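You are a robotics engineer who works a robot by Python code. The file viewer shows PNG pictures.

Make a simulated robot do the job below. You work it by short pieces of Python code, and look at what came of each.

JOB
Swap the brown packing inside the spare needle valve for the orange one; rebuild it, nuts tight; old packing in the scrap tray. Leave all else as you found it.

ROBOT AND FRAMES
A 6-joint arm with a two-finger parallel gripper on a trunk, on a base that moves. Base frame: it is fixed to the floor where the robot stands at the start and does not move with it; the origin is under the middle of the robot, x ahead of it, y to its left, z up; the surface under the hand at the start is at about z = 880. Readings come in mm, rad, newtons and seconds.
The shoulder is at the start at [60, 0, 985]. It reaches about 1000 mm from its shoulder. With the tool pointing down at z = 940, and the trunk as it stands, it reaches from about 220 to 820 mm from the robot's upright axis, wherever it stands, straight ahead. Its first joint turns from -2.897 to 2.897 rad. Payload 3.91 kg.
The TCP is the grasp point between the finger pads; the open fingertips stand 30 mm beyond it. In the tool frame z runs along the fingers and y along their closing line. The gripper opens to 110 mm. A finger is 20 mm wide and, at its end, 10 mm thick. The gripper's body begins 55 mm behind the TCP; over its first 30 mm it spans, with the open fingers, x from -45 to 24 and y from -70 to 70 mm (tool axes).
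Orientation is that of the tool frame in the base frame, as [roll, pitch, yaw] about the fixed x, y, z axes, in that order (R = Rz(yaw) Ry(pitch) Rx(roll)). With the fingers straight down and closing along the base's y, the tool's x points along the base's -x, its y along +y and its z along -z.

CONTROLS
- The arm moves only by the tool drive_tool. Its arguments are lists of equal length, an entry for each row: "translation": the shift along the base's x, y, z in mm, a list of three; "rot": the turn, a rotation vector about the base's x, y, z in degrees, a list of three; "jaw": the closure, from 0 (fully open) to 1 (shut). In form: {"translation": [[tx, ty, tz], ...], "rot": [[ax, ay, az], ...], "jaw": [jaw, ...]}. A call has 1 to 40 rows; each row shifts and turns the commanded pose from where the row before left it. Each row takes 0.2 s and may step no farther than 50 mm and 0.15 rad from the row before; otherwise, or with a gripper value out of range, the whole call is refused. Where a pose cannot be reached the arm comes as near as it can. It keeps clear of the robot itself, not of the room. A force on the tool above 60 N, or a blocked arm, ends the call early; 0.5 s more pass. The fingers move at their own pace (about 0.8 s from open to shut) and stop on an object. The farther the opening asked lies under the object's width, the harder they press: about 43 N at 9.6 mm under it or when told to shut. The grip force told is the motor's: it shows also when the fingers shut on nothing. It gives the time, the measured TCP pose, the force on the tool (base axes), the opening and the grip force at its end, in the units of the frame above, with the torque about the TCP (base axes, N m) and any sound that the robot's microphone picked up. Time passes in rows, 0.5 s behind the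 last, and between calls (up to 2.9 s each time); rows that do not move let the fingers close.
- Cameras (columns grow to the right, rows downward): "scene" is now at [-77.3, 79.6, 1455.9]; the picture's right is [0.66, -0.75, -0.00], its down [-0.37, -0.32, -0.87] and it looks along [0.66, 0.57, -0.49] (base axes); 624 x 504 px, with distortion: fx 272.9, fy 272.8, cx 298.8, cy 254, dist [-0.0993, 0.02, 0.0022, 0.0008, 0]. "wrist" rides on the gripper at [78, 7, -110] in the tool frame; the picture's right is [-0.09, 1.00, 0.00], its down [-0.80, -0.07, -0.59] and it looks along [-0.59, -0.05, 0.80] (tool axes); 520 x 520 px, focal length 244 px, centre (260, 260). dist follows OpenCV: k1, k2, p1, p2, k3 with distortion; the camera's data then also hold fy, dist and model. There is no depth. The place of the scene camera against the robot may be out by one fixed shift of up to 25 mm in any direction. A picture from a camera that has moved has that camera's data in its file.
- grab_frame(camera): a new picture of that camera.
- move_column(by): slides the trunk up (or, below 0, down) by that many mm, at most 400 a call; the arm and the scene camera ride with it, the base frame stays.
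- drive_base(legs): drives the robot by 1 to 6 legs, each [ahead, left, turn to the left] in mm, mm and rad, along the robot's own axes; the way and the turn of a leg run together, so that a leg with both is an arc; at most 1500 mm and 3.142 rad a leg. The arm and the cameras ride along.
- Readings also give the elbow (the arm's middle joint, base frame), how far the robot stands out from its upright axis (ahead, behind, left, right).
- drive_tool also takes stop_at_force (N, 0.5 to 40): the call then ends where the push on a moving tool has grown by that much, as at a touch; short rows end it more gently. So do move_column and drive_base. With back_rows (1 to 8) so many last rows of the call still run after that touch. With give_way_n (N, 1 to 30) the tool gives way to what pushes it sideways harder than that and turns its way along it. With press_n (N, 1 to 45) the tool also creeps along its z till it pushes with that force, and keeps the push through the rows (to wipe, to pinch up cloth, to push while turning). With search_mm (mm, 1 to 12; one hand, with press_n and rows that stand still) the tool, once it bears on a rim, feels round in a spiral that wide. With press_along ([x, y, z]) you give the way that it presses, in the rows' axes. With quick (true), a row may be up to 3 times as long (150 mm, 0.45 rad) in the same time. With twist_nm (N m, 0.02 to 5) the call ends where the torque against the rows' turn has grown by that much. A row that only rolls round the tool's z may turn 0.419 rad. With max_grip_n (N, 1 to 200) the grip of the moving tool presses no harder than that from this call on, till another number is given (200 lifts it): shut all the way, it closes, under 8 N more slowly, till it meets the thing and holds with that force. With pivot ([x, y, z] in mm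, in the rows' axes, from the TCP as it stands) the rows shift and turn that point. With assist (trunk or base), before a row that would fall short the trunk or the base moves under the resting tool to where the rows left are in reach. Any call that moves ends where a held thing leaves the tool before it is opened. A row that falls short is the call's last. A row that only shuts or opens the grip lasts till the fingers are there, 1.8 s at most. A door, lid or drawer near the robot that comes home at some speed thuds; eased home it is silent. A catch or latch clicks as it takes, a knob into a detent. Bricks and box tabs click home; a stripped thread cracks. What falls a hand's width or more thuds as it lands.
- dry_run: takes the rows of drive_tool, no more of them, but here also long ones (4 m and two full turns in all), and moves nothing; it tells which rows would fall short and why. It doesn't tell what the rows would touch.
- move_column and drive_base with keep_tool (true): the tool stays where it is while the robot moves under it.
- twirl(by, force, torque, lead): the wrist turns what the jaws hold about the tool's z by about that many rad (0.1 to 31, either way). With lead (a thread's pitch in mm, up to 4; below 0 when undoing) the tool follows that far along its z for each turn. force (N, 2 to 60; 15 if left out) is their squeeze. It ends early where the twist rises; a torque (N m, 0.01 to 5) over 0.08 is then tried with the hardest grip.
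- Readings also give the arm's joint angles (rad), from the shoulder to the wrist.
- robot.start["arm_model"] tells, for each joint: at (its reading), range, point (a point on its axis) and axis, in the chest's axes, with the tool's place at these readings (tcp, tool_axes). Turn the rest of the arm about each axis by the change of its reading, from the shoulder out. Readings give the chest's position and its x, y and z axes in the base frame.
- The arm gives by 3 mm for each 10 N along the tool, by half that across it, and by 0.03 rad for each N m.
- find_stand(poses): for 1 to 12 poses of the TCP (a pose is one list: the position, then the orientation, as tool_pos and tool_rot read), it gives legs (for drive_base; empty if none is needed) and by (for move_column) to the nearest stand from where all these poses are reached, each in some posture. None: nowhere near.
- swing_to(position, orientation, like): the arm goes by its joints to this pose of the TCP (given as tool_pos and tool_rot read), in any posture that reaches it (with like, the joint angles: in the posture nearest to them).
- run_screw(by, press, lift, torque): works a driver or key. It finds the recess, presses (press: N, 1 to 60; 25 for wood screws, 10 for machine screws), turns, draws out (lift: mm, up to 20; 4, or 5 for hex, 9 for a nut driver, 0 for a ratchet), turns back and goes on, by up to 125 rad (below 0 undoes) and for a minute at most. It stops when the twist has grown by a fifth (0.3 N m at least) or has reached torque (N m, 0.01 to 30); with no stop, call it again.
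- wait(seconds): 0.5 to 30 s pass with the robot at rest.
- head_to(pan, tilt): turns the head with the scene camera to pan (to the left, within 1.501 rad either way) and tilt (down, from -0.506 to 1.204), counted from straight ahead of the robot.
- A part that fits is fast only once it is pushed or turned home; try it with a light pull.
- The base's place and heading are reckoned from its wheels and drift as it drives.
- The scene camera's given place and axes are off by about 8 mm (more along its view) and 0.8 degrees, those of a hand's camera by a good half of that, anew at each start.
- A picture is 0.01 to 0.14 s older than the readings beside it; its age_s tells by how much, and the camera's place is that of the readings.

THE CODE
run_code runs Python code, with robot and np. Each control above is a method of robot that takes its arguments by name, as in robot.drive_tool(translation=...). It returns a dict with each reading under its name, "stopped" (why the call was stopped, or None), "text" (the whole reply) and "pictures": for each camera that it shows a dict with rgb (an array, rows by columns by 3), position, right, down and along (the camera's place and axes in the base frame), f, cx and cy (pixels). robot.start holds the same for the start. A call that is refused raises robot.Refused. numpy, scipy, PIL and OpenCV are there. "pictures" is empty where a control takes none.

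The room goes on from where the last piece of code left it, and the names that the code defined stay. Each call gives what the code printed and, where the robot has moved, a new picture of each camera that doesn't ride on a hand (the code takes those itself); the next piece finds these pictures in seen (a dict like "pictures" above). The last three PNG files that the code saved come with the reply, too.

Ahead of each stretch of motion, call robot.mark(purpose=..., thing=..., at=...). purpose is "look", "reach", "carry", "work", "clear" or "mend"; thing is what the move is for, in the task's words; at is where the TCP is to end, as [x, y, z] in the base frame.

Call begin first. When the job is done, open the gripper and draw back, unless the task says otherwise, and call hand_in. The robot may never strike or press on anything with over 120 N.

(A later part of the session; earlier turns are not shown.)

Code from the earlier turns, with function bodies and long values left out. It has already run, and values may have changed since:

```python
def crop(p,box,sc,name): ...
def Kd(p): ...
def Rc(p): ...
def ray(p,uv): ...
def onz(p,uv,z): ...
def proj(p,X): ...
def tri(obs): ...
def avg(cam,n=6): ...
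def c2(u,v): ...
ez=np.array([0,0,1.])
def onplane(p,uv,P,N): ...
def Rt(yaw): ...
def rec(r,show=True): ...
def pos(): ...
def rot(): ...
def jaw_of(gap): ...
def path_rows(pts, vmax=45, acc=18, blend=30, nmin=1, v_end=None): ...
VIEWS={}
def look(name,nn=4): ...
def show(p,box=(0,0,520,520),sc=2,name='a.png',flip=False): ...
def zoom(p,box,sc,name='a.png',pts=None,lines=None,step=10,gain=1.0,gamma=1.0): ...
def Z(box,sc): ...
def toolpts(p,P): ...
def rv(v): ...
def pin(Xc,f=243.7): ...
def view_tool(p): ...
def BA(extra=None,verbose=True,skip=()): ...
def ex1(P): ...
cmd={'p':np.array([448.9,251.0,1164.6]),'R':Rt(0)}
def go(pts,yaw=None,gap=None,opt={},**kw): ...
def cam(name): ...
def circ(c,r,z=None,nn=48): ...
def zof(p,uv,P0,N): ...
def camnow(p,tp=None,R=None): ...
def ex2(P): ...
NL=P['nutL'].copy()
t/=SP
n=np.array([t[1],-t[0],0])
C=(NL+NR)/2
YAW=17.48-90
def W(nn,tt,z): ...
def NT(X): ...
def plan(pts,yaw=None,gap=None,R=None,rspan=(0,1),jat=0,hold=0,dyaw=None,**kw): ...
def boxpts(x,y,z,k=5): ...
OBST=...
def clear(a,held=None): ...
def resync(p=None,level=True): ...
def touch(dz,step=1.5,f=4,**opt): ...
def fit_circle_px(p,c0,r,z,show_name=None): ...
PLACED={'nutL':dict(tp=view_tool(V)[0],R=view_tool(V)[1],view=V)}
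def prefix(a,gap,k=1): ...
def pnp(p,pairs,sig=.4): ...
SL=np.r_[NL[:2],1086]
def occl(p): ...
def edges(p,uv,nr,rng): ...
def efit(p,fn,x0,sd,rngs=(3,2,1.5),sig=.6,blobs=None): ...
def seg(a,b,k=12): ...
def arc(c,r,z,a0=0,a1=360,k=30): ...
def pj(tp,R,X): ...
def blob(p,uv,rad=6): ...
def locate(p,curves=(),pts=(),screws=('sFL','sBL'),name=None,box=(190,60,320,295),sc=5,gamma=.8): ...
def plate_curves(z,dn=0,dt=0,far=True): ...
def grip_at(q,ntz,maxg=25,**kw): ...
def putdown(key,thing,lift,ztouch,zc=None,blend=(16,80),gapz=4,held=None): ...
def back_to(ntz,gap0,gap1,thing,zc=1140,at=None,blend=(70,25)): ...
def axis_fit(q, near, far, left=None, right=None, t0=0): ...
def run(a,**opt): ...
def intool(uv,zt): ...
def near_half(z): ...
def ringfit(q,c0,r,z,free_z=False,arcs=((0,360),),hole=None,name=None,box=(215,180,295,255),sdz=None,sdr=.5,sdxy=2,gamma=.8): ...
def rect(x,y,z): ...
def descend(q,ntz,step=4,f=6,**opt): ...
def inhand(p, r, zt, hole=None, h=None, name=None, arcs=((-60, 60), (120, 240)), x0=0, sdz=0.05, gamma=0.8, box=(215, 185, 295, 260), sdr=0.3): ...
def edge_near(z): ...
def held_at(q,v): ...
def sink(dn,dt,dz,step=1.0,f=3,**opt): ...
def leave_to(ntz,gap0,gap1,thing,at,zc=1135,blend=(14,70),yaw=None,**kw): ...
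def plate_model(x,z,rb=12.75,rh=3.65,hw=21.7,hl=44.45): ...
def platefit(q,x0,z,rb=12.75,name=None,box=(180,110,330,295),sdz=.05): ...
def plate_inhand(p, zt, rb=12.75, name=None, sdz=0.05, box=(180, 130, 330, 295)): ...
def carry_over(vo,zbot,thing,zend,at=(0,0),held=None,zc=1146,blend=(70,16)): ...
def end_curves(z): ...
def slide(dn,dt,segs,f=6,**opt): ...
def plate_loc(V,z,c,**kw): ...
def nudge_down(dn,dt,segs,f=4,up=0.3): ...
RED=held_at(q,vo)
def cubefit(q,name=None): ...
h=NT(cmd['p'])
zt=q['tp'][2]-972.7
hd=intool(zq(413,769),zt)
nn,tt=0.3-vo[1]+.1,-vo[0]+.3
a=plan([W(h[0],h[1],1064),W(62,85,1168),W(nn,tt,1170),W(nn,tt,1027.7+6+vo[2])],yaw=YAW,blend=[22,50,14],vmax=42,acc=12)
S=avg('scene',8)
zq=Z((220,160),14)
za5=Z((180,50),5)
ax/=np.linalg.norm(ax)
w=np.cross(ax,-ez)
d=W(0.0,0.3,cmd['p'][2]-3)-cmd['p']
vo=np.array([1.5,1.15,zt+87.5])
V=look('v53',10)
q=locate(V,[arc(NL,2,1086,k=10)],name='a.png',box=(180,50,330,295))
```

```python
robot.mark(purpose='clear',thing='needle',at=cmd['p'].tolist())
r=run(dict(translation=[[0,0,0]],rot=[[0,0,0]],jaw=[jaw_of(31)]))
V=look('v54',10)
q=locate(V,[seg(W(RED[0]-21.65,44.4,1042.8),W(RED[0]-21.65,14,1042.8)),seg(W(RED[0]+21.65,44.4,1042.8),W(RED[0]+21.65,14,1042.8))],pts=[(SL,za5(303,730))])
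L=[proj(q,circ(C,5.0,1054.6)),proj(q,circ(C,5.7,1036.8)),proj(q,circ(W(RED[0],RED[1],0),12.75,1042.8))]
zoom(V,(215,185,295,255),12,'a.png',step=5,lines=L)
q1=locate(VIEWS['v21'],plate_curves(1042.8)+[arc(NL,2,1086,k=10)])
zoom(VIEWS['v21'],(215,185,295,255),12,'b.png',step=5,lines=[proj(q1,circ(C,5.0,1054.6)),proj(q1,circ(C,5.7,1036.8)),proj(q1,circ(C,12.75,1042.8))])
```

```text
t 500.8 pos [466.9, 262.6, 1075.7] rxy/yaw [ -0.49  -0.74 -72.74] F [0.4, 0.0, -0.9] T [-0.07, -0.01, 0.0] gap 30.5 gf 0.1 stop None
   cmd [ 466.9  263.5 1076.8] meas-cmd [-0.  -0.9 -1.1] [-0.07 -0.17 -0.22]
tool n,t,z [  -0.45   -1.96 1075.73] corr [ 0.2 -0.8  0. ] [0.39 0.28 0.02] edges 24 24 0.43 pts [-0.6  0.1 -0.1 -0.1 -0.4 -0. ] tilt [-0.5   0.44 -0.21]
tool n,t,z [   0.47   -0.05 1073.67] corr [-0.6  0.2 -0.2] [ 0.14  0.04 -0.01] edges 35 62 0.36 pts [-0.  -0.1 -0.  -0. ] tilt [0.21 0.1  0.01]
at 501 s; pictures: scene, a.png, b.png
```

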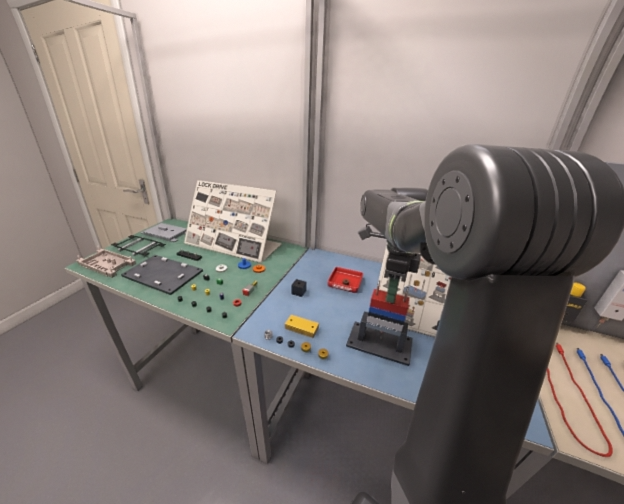

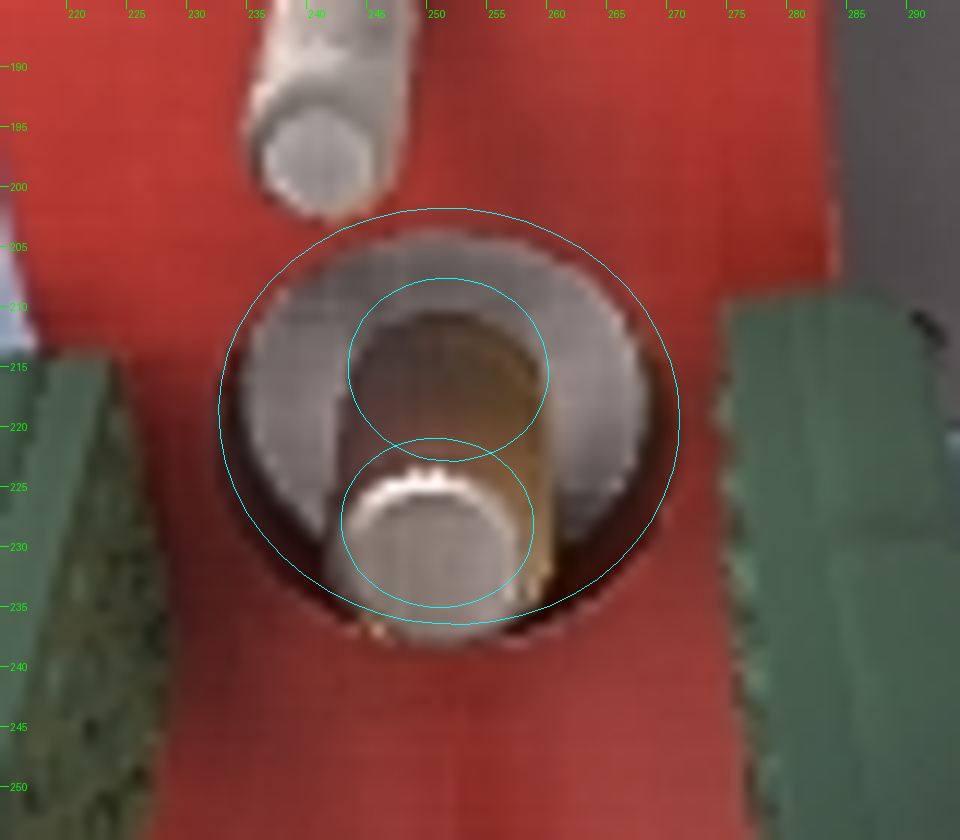

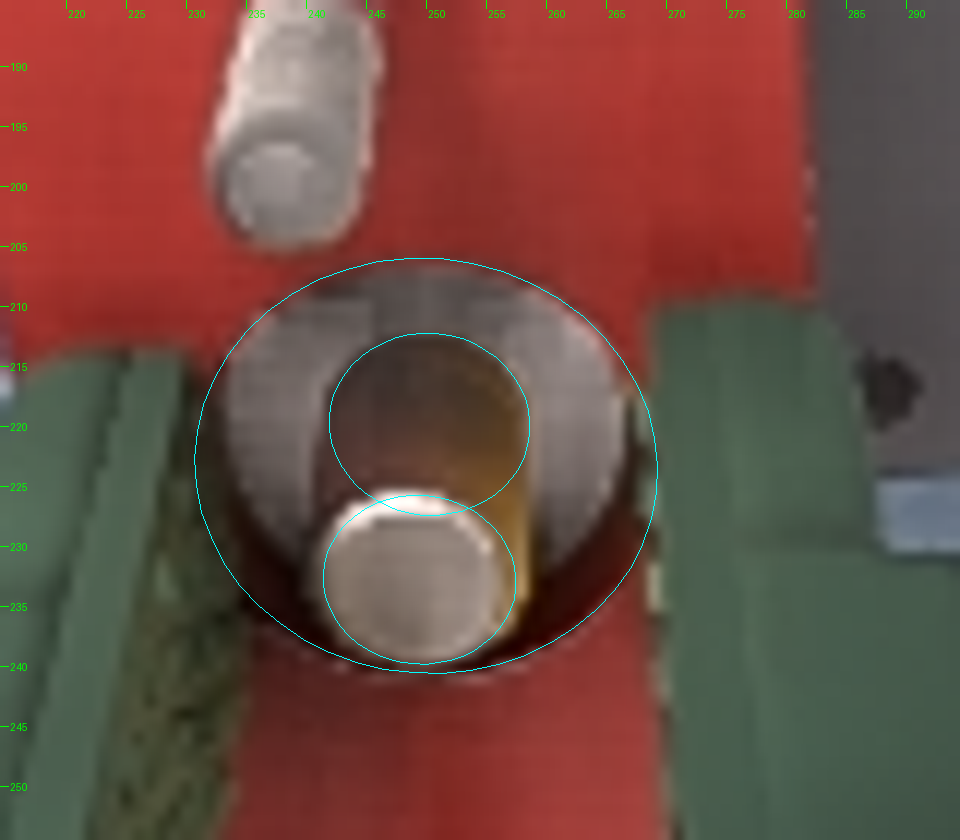

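```python
zq=Z((215,185),12)
q=locate(V,[seg(W(RED[0]-21.65,44.4,1042.8),W(RED[0]-21.65,14,1042.8)),seg(W(RED[0]+21.65,44.4,1042.8),W(RED[0]+21.65,14,1042.8))],pts=[(SL,zq(317,161))])
xb=ringfit(q,(0,0),12.75,1042.8,arcs=((-20,150),(210,310)),sdr=.1)
xb1=ringfit(q1,(0,0),12.75,1042.8,arcs=((-20,150),(210,310)),sdr=.1)
print('now   base',NT(onz(q,zq(440,311),1036.8)),'top',NT(onz(q,zq(432,556),1054.6)))
print('first base',NT(onz(q1,zq(425,333),1036.8)),'top',NT(onz(q1,zq(412,577),1054.6)))
```

```text
tool n,t,z [  -0.42   -1.02 1075.7 ] corr [-0.1  0.1 -0. ] [0.11 0.22 0.02] edges 24 24 0.34 pts [-1.2  0.1 -0.1 -0.1 -0.3  0. ] tilt [-0.78  0.37 -0.21]
ring n,t,z,r,hole [   0.09    1.29 1042.8    11.06    1.  ] edges 24 27 0.37
ring n,t,z,r,hole [  -0.      0.38 1042.8    12.14    1.  ] edges 16 27 0.64
now   base [  -0.024    4.526 1036.8  ] top [  -0.479   -0.967 1054.6  ]
first base [   0.391    5.715 1036.8  ] top [  -0.373    0.299 1054.6  ]
at 501 s; pictures: none, as the robot has not moved
```

```python
OBST['stack']=((-22,22),(-45,45),(880,1043))
b=NT(PLACED['spring']['tp']);h=NT(cmd['p'])
a=plan([W(h[0],h[1],1136),W(b[0],b[1]-1,1136),W(b[0],b[1]-1,938)],yaw=YAW,gap=34,jat=.3,blend=[14,70],rspan=(.1,.6));clear(a)
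robot.mark(purpose='reach',thing='spring',at=W(b[0],b[1]-1,920).tolist())
r=run(a)
V=look('v55',8);q=camnow(V);print(NT(q['tp']))
x=ringfit(q,(b[0],b[1]-1.2),10.9,898.2,arcs=((100,260),),name='a.png',sdr=.1)
```

```text
rows 15 near: {('fing', 'stac'): (8.5, 0), ('fing', 'yel'): (26.0, 14), ('fing', 'stuL'): (14.7, 2), ('fing', 'stuR'): (24.1, 1)}
t 505.0 pos [278.0, 512.7, 933.8] rxy/yaw [  0.15  -0.11 -72.8 ] F [0.5, 0.2, 0.1] T [-0.01, 0.01, 0.01] gap 34.0 gf 0.1 stop None
   cmd [278.  512.1 938. ] meas-cmd [-0.   0.6 -4.2] [-0.07 -0.18 -0.28]
[-105.646  295.236  933.795]
ring n,t,z,r,hole [-105.46  297.62  898.2    10.84    1.  ] edges 14 16 0.61
at 505 s; pictures: scene, a.png
```

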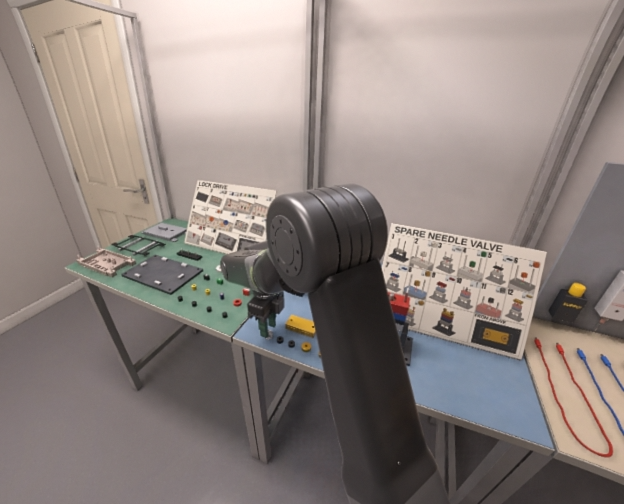

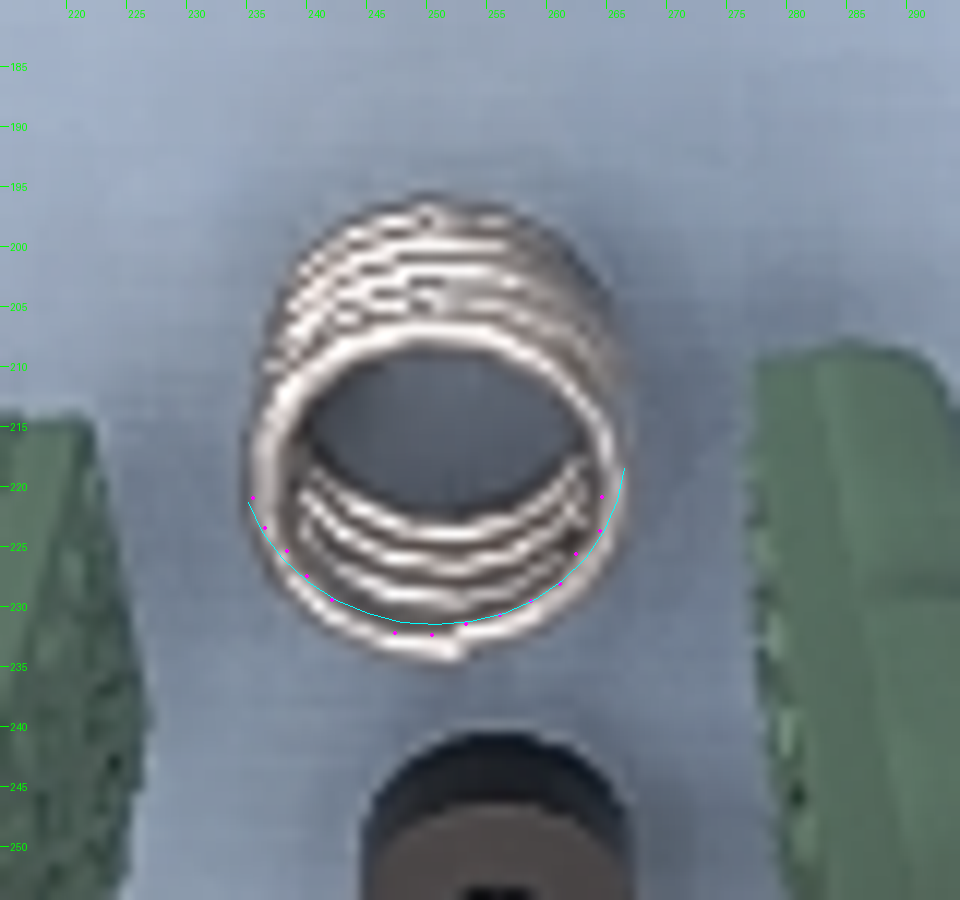

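```python
zq=Z((215,180),12)
pa=[NT(onz(q,zq(*uv),898.2)) for uv in [(247,495),(625,485),(432,320),(440,660)]];print(np.round(pa,1))
cs=((pa[0][0]+pa[1][0])/2,(pa[2][1]+pa[3][1])/2);print(cs)
r=grip_at(q,(cs[0]-.2,cs[1],919.8),maxg=14)
V=look('spring_regrip',8);q=camnow(V);print(NT(q['tp']))
zoom(V,(215,185,295,260),12,'a.png',step=5)
zoom(VIEWS['spring_down'],(215,185,295,260),12,'b.png',step=5)
```

```text
[[-116.1  296.2  898.2]
 [ -94.9  294.7  898.2]
 [-104.5  305.6  898.2]
 [-106.5  284.5  898.2]]
(np.float64(-105.49449703239733), np.float64(295.0503570554531))
t 507.2 pos [276.8, 514.1, 921.9] rxy/yaw [  0.15  -0.34 -72.69] F [-0.3, -0.3, 0.3] T [-0.02, 0.0, 0.0] gap 22.3 gf 11.7 stop None
   cmd [278.1 512.  924. ] meas-cmd [-1.3  2.1 -2.1] [-0.28 -0.24 -0.16]
[-105.966  295.378  921.937]
at 507 s; pictures: scene, a.png, b.png
```

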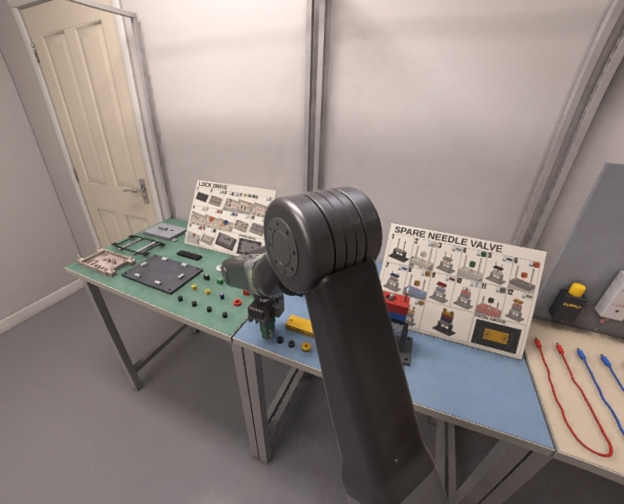

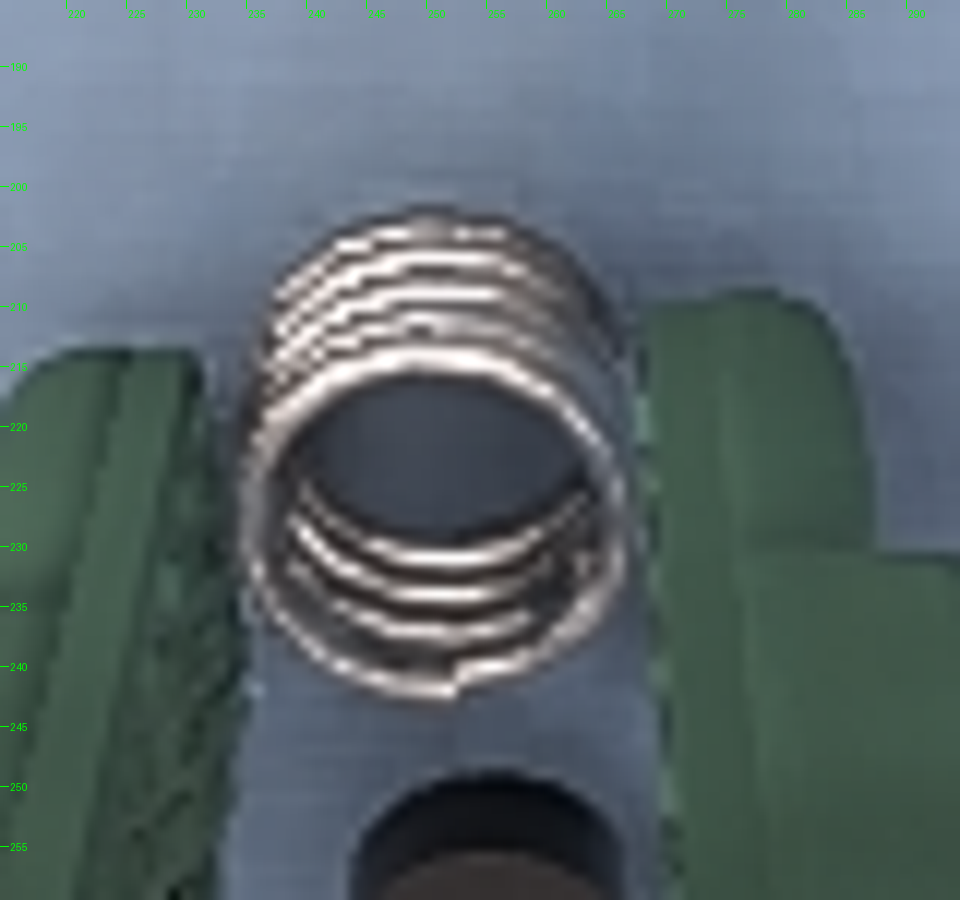

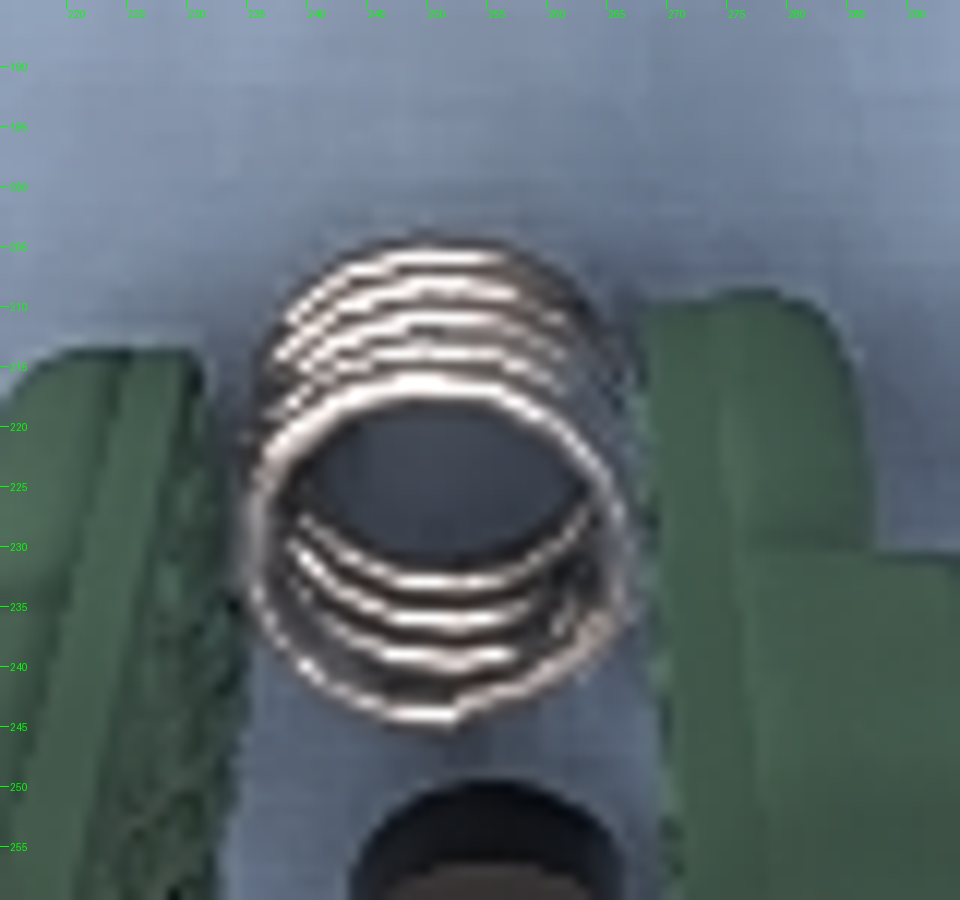

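```python
vo=np.array([0.0,0.3,41.5]);MEAN=np.array([0.1,-.3])
OBST['nhead']=((-6,6),(-7,5),(1040,1055))
r=carry_over(vo,1042.8+6,'spring',1036.5,at=(0.1,-0.5),held=boxpts((-11,11),(-11,11),(23,41),4),blend=(70,22),zc=1150)
V=look('v56',10)
RC=[seg(W(RED[0]-21.65,44.4,1042.8),W(RED[0]-21.65,14,1042.8)),seg(W(RED[0]+21.65,44.4,1042.8),W(RED[0]+21.65,14,1042.8)),seg(W(-21.4,RED[1]-44.5,1042.8),W(21.8,RED[1]-44.5,1042.8))]
q=locate(V,RC+[arc(NL,2,1086,k=10)],name='a.png',box=(180,50,330,295));print(held_at(q,vo),'cmd',NT(cmd['p']))
```

```text
rows 16 near: {('fing', 'stac'): (17.3, 15), ('fing', 'yel'): (28.2, 0), ('fing', 'stuL'): (23.1, 14), ('fing', 'stuR'): (22.8, 15), ('fing', 'nhea'): (8.5, 15), ('held', 'stac'): (6.3, 15), ('held', 'stuL'): (14.2, 13), ('held', 'stuR'): (19.6, 15), ('held', 'nhea'): (0.0, 15)}
t 510.8 pos [470.6, 263.7, 1088.8] rxy/yaw [  0.03  -0.34 -72.69] F [-0.6, -0.6, -0.4] T [0.03, 0.04, 0.0] gap 22.3 gf 11.2 stop None
   cmd [ 466.8  262.9 1090.3] meas-cmd [ 3.8  0.8 -1.5] [-0.32 -0.14 -0.16]
tool n,t,z [   1.98   -0.29 1088.68] corr [-1.  -0.1 -0.8] [0.06 0.12 0.03] edges 40 46 0.37 pts [-0.  -0.  -0.2 -0. ] tilt [-0.25 -0.03 -0.18]
[   2.25    -0.464 1047.182] cmd [  -0.3   -0.2 1090.3]
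at 511 s; pictures: scene, a.png
```

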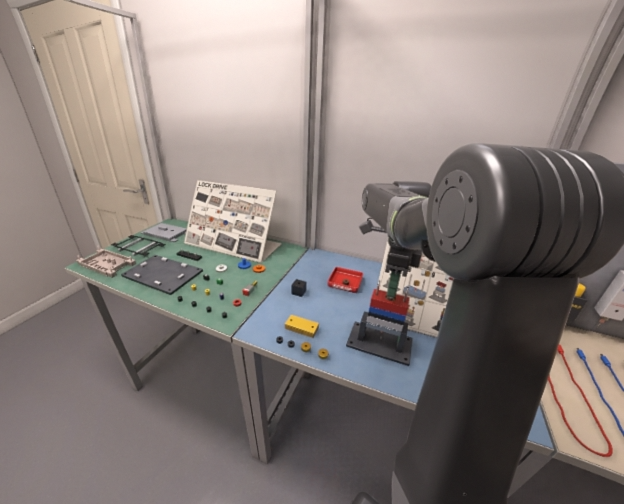

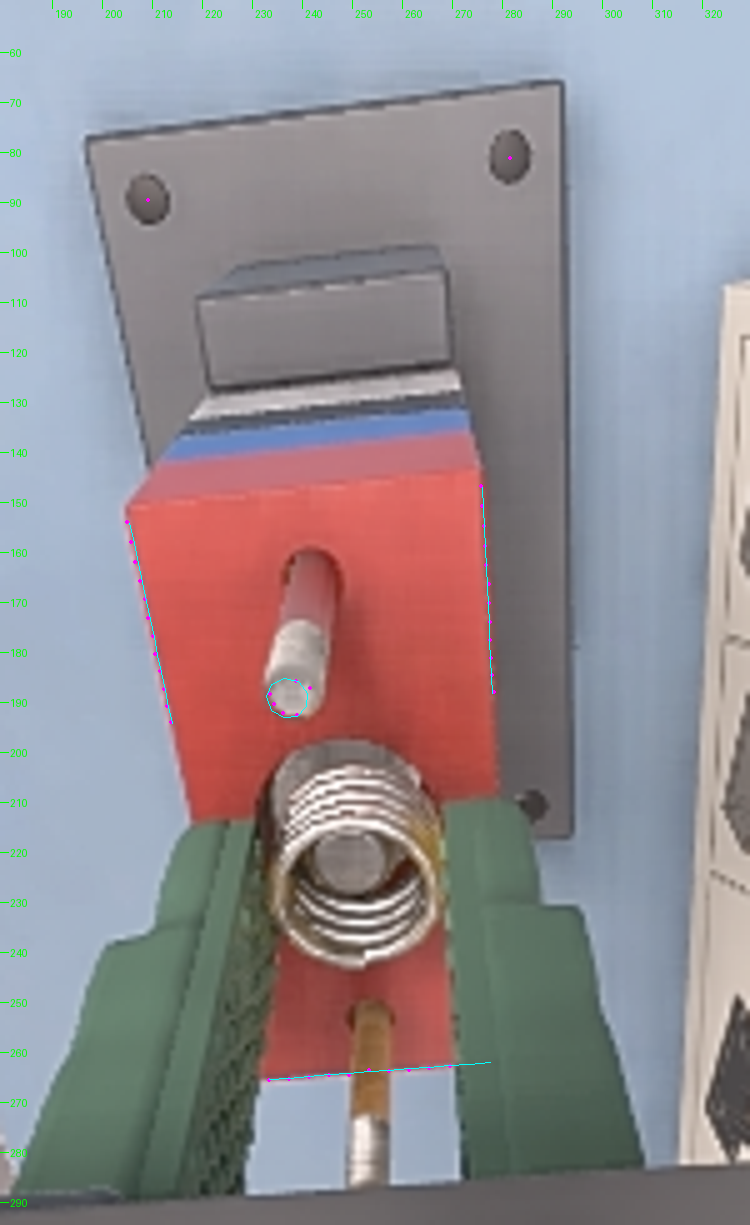

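```python
r=nudge_down(-1.8,0.1,[(-15,1.5)],f=3,up=0)
V=look('v57',10)
q=locate(V,RC+[arc(NL,2,1086,k=10)],name='a.png',box=(180,50,330,295));print(held_at(q,vo),'cmd',NT(cmd['p']))
```

```text
t 513.7 pos [465.5, 264.3, 1078.3] rxy/yaw [  0.15  -0.34 -72.69] F [0.1, 0.3, -0.4] T [-0.02, 0.04, -0.01] gap 22.3 gf 12.8 stop stopped in row 12: the force on the tool changed by as much as was asked; the commanded pose now lies on the row's line, as far along as the tool got
   rows 12 at [  -1.     0.7 1078.5]
tool n,t,z [  -1.28    0.45 1078.12] corr [-0.2 -0.3 -0.3] [0.01 0.19 0.01] edges 40 46 0.47 pts [-0.1 -0.1 -0.2  0.1] tilt [-0.24 -0.06 -0.16]
[  -0.985    0.273 1036.619] cmd [  -2.1    -0.1  1078.46]
at 514 s; pictures: scene, a.png
```

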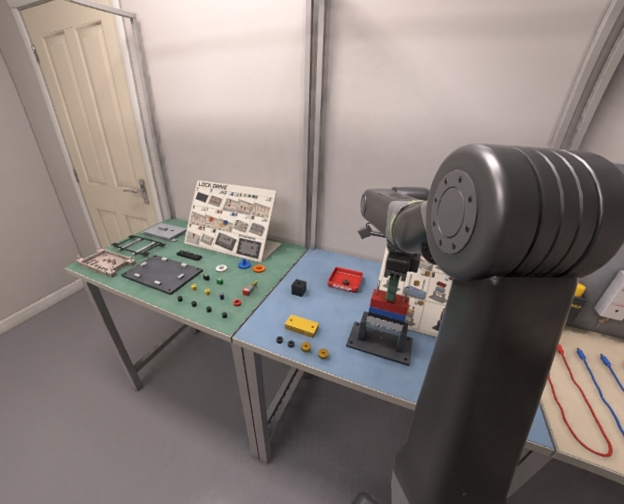

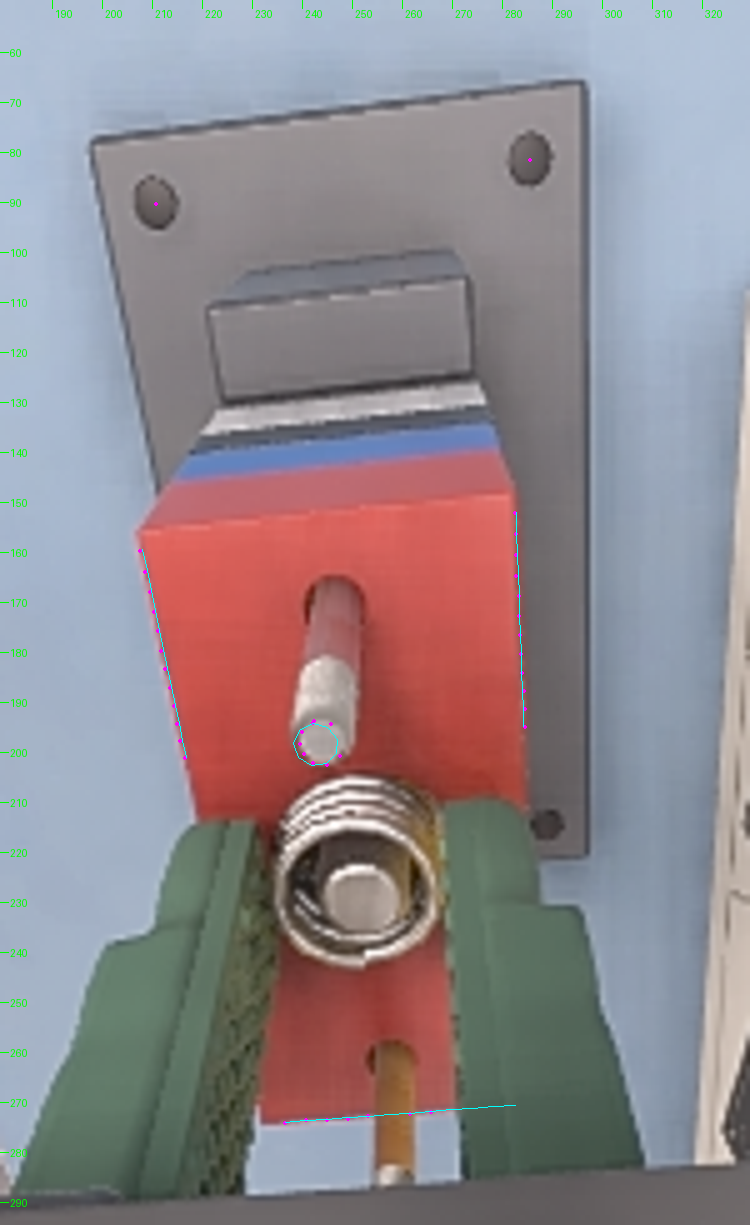

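```python
r=run(dict(translation=[(1.2*n-0.3*t+0.2*ez).tolist()],rot=[[0,0,0]],jaw=[1.0]))
V=look('v58',10)
RC=[seg(W(-21.75,44.4,1042.8),W(-21.75,14,1042.8)),seg(W(21.55,44.4,1042.8),W(21.55,14,1042.8)),seg(W(-21.4,RED[1]-44.5,1042.8),W(21.8,RED[1]-44.5,1042.8))]
q=locate(V,RC+[arc(NL,2,1086,k=10)],name='a.png',box=(180,50,330,295));print(held_at(q,vo),'cmd',NT(cmd['p']))
```

```text
t 514.1 pos [466.9, 262.9, 1078.5] rxy/yaw [  0.15  -0.34 -72.69] F [0.1, 0.2, 0.3] T [0.0, -0.02, 0.0] gap 22.3 gf 12.1 stop None
   cmd [ 466.3  262.5 1078.7] meas-cmd [ 0.6  0.4 -0.2] [-0.28 -0.24 -0.16]
tool n,t,z [   0.11   -0.72 1078.14] corr [-0.4  0.  -0.5] [ 0.04  0.11 -0.  ] edges 40 46 0.38 pts [-0.  -0.1 -0.1  0. ] tilt [-0.22 -0.12 -0.17]
[   0.444   -0.903 1036.638] cmd [  -0.9    -0.4  1078.66]
at 514 s; pictures: scene, a.png
```

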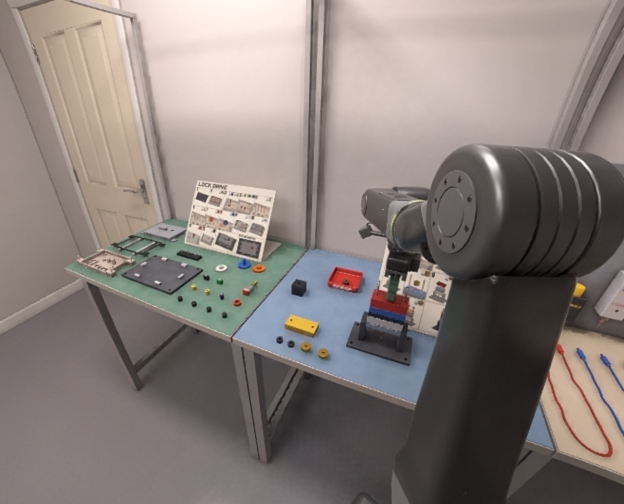

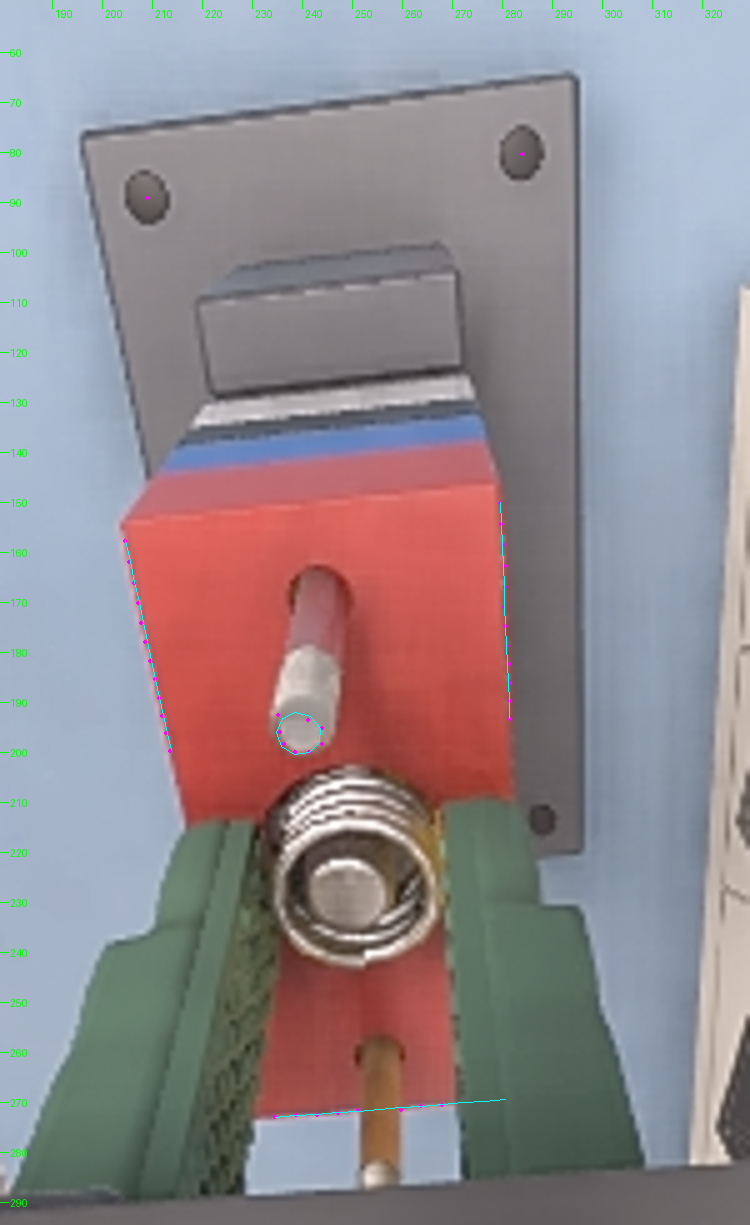

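```python
OBST['nhead']=((-11,11),(-12,11),(1040,1055));del OBST['yel']
b=NT(PLACED['yel']['tp'])
r=leave_to((b[0],b[1],941),32,54,'yellow plate',(b[0],b[1],915))
V=look('v59',8);q=camnow(V);print(NT(q['tp']))
x=platefit(q,(b[0],b[1]),880.35+20.7,rb=0,name='a.png')
```

```text
rows 14 near: {('fing', 'stac'): (5.7, 0), ('fing', 'stuL'): (15.7, 3), ('fing', 'stuR'): (23.7, 0), ('fing', 'nhea'): (4.1, 1)}
t 517.8 pos [367.1, 464.5, 940.4] rxy/yaw [ -0.15   0.11 -72.69] F [0.2, 0.4, 0.6] T [-0.01, 0.0, 0.0] gap 54.5 gf 0.0 stop None
   cmd [366.5 464.4 941. ] meas-cmd [ 0.6  0.1 -0.6] [ 0.06  0.18 -0.16]
[-34.835 222.096 939.856]
plate n,t,yaw,z [-34.77 222.38  -0.03 900.99] edges 92 92 0.33
at 518 s; pictures: scene, a.png
```

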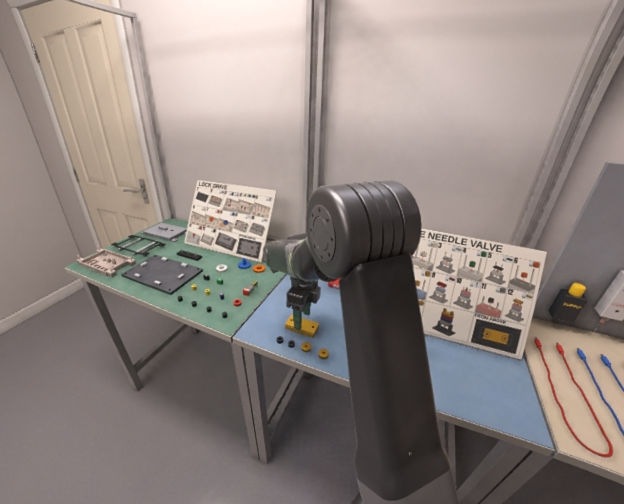

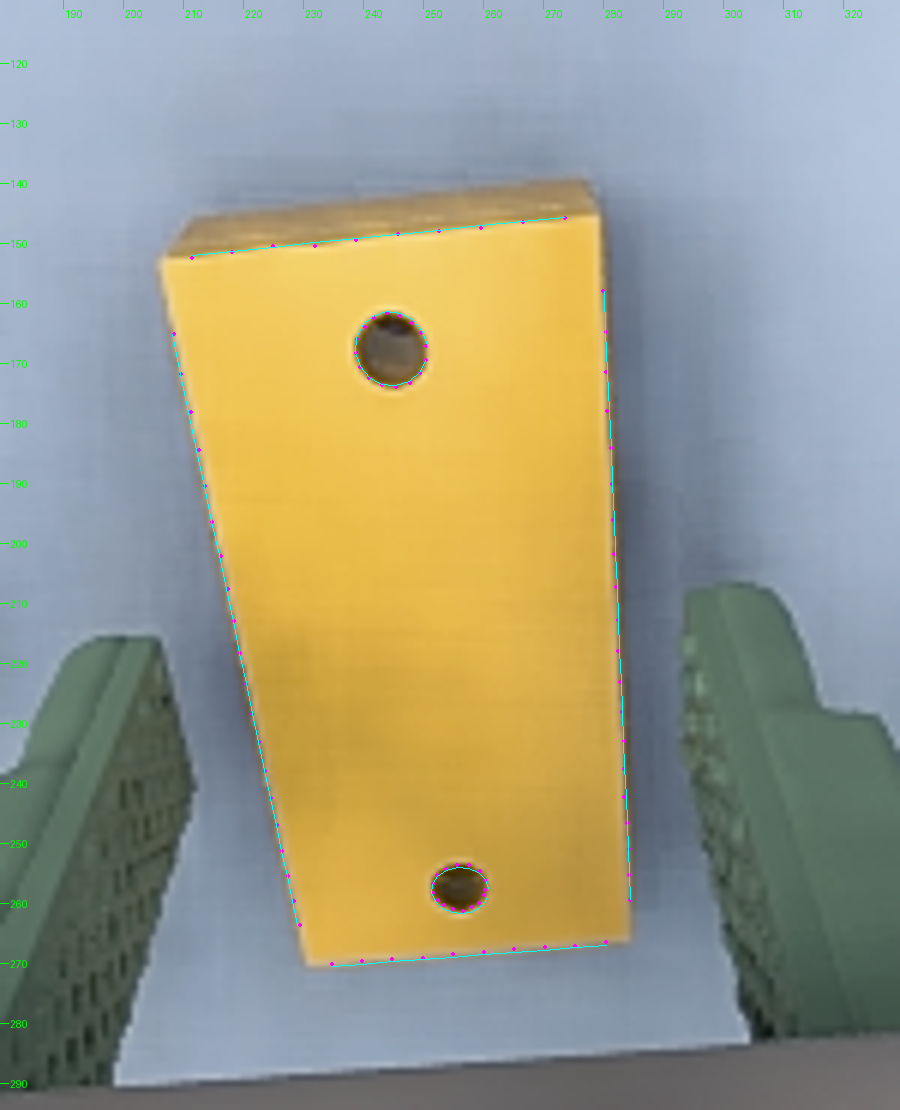

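```python
r=grip_at(q,(x[0]-.3,x[1],914.5),maxg=200)
V=look('yel_regrip',8);q=camnow(V);print(NT(q['tp']))
xp=plate_inhand(V,q['tp'][2]-901.05,0,sdz=.6)
assert 41<r['finger_gap']<45
vo=[xp[1],xp[0],xp[3]+20.7]
MEAN=np.array([.8,-.2])
r=carry_over(vo,1092.5,'yellow plate',1042.8,held=boxpts((-44,44),(-22,22),(xp[3],vo[2]),9),zc=1146)
V=look('v60',10)
q=locate(V,[],name='a.png',box=(180,50,330,295));xp=plate_inhand(V,xp[3],0,sdz=.5);vo=[xp[1],xp[0],xp[3]+20.7];print(held_at(q,vo),'cmd',NT(cmd['p']))
S=avg('scene',8);crop(S,(355,245,435,345),8,'c.png')
```

```text
t 520.0 pos [366.3, 463.8, 915.2] rxy/yaw [ -0.03   0.   -72.69] F [-0.6, 0.1, 0.3] T [0.03, 0.03, -0.01] gap 43.7 gf 42.8 stop None
   cmd [366.2 464.6 915.6] meas-cmd [ 0.1 -0.8 -0.4] [-0.01  0.03 -0.17]
[-35.727 221.682 915.168]
in hand y,x,turn,ztop,pitch [ 0.23  1.    0.11 13.97 -0.03] sd [0.07 0.13 0.12 0.29 0.24] edges 73 92 0.25
rows 13 near: {('fing', 'stuL'): (25.9, 12), ('fing', 'stuR'): (24.6, 12), ('held', 'stuL'): (6.5, 12), ('held', 'stuR'): (6.5, 12)}
t 523.1 pos [466.8, 261.1, 1127.5] rxy/yaw [ -0.03   0.   -72.69] F [-0.6, 0.8, -2.1] T [0.0, -0.04, 0.01] gap 43.7 gf 43.0 stop None
   cmd [ 466.3  262.1 1127.2] meas-cmd [ 0.5 -1.   0.3] [-0.01  0.03 -0.17]
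tool n,t,z [  -1.36   -1.14 1127.98] corr [ 0.   0.4 -0.2] [ 0.04 -0.   -0.  ] edges 0 0 0 pts [ 0.1 -0.  -0.1 -0. ] tilt [ 0.   -0.03 -0.12]
in hand y,x,turn,ztop,pitch [ 0.27  1.05  0.06 14.03 -0.03] sd [0.07 0.13 0.12 0.27 0.23] edges 74 92 0.24
[  -1.073   -0.096 1093.247] cmd [  -1.034   -0.799 1127.17 ]
at 523 s; pictures: scene, a.png, c.png
```

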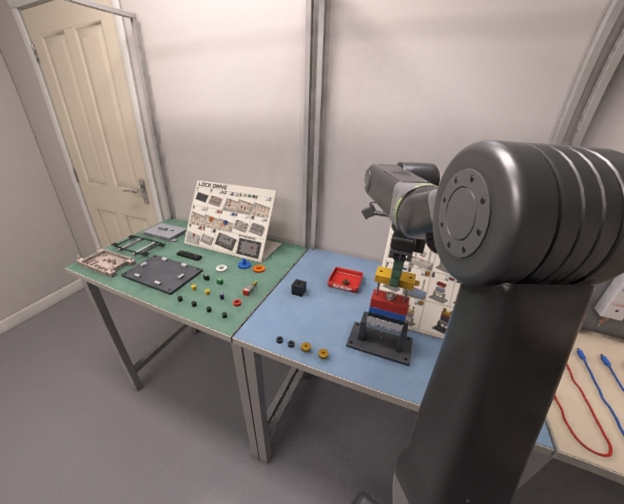

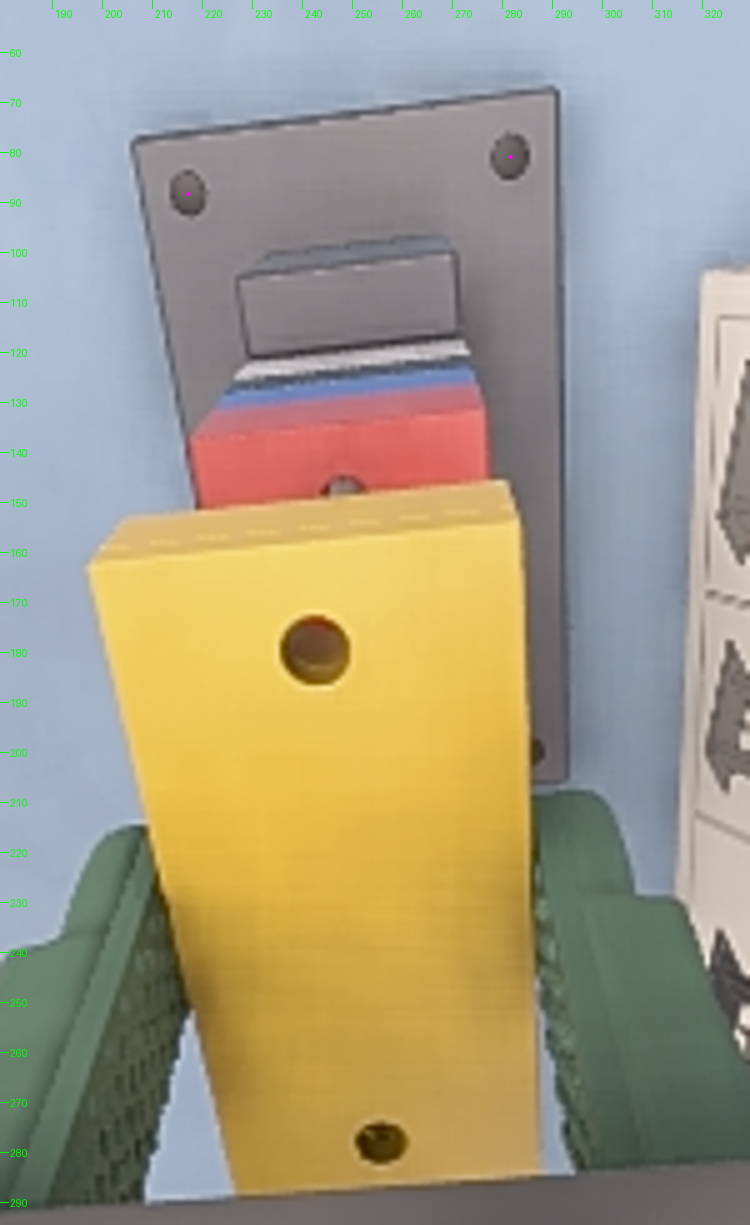

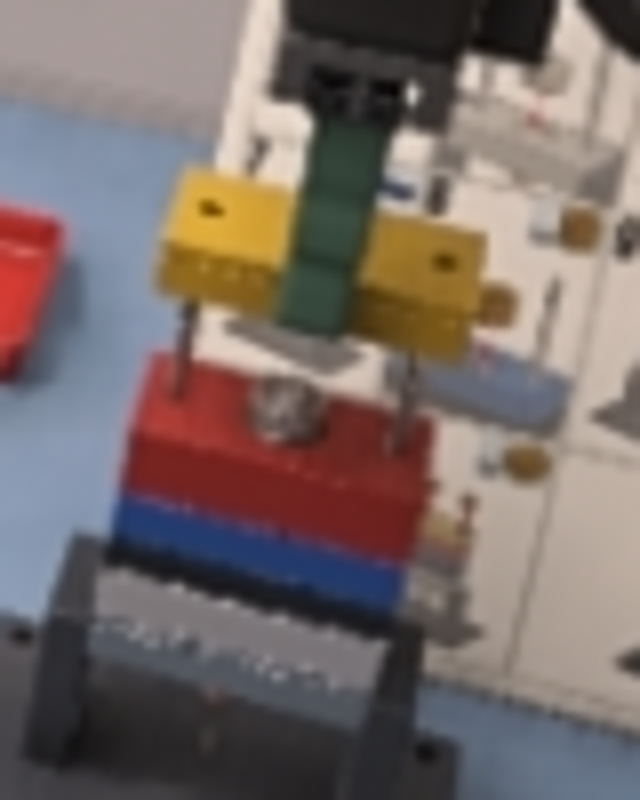

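```python
r=slide(0.45,-0.1,[(-5,5),(-6,1.5),(-7,3.5),(-7,1.75),(-10,3.4),(-6,1.5),(-6,3),(-9,1.5)],f=9)
V=look('v61',10)
q=locate(V,[arc(NL,2,1086,k=10)],name='a.png',box=(180,50,330,295));print(held_at(q,vo))
S=avg('scene',8);crop(S,(355,245,435,345),8,'c.png')
```

```text
t 528.6 pos [467.5, 261.5, 1077.6] rxy/yaw [ -0.03   0.   -72.69] F [0.0, 0.2, 0.2] T [0.01, 0.04, -0.05] gap 43.7 gf 43.0 stop stopped in row 25: the force on the tool changed by as much as was asked; the commanded pose now lies on the row's line, as far along as the tool got
   rows 26 at [  -0.3   -1.1 1078.1]
tool n,t,z [  -0.66   -0.88 1078.01] corr [-0.4  0.1 -0.1] [ 0.05  0.05 -0.  ] edges 8 10 0.65 pts [ 0.1 -0.1 -0.2  0. ] tilt [ 0.02  0.   -0.15]
[  -0.383    0.181 1043.277]
at 529 s; pictures: scene, a.png, c.png
```

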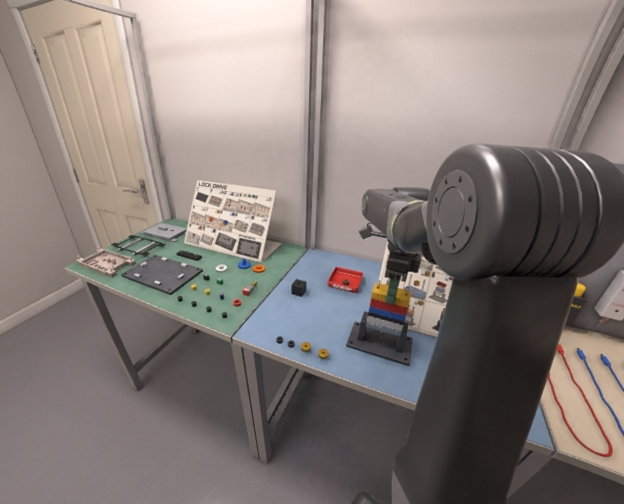

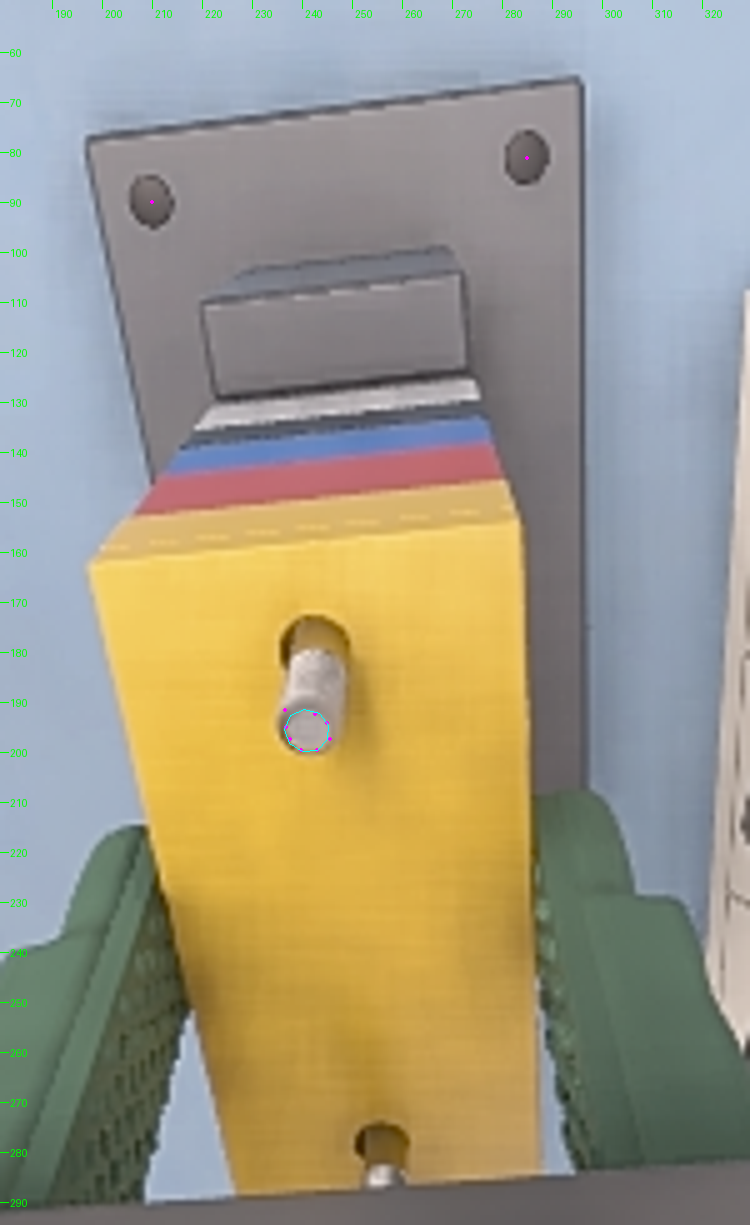

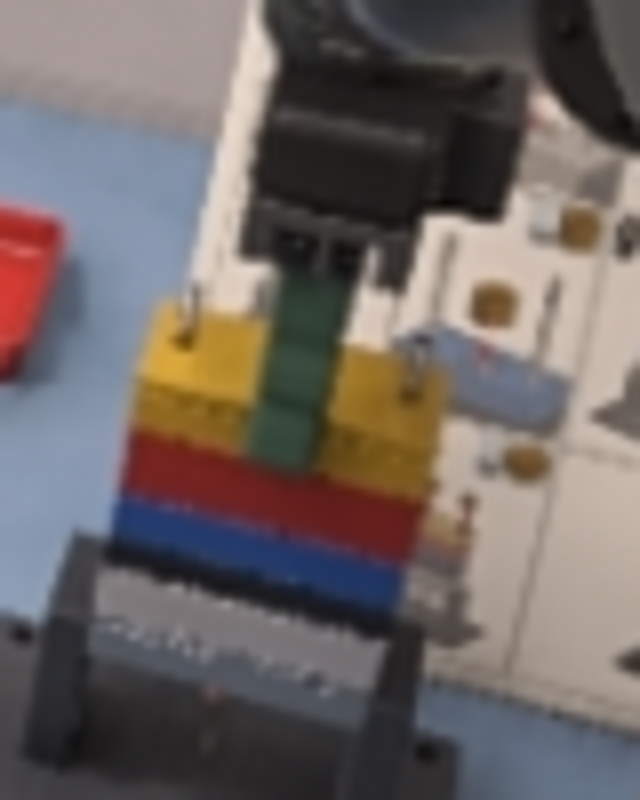

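```python
OBST['stack']=((-22,22),(-45,45),(880,1064));del OBST['nhead']
b=NT(PLACED['spR']['tp'])
r=leave_to((b[0],b[1]-1,927),54,29,'right spacer',(b[0],b[1]-1,912))
V=look('v62',8);q=camnow(V);print(NT(q['tp']))
x=ringfit(q,(b[0],b[1]-1),9.2,888.9,arcs=((95,265),),hole=3.1,name='a.png',sdr=.15,gamma=.6)
print('as they came off');inhand(VIEWS['spL_down'],9.2,1096.06-1072,hole=3.1,h=8.5,arcs=((110,250),));inhand(VIEWS['spR_down'],9.2,1094.38-1072,hole=3.1,h=8.5,arcs=((110,250),))
```

```text
rows 15 near: {('fing', 'stac'): (4.4, 0), ('fing', 'stuL'): (19.4, 4)}
t 532.5 pos [288.0, 475.9, 924.8] rxy/yaw [  0.09  -0.29 -72.69] F [-0.2, -0.2, -0.5] T [0.0, -0.02, -0.01] gap 28.8 gf 0.0 stop None
   cmd [289.5 477.5 927. ] meas-cmd [-1.5 -1.6 -2.2] [-0.25 -0.17 -0.16]
[-106.801  256.783  925.13 ]
ring n,t,z,r,hole [-106.18  256.79  888.9     9.2     2.97] edges 33 37 0.37
as they came off
in hand x,y,ztop,r,hole,h [-0.61  0.13 24.06  9.09  2.86 10.2 ] edges 43 50 0.38
in hand x,y,ztop,r,hole,h [-1.72  0.09 22.38  9.24  3.01  9.8 ] edges 43 50 0.25
at 533 s; pictures: scene, a.png
```

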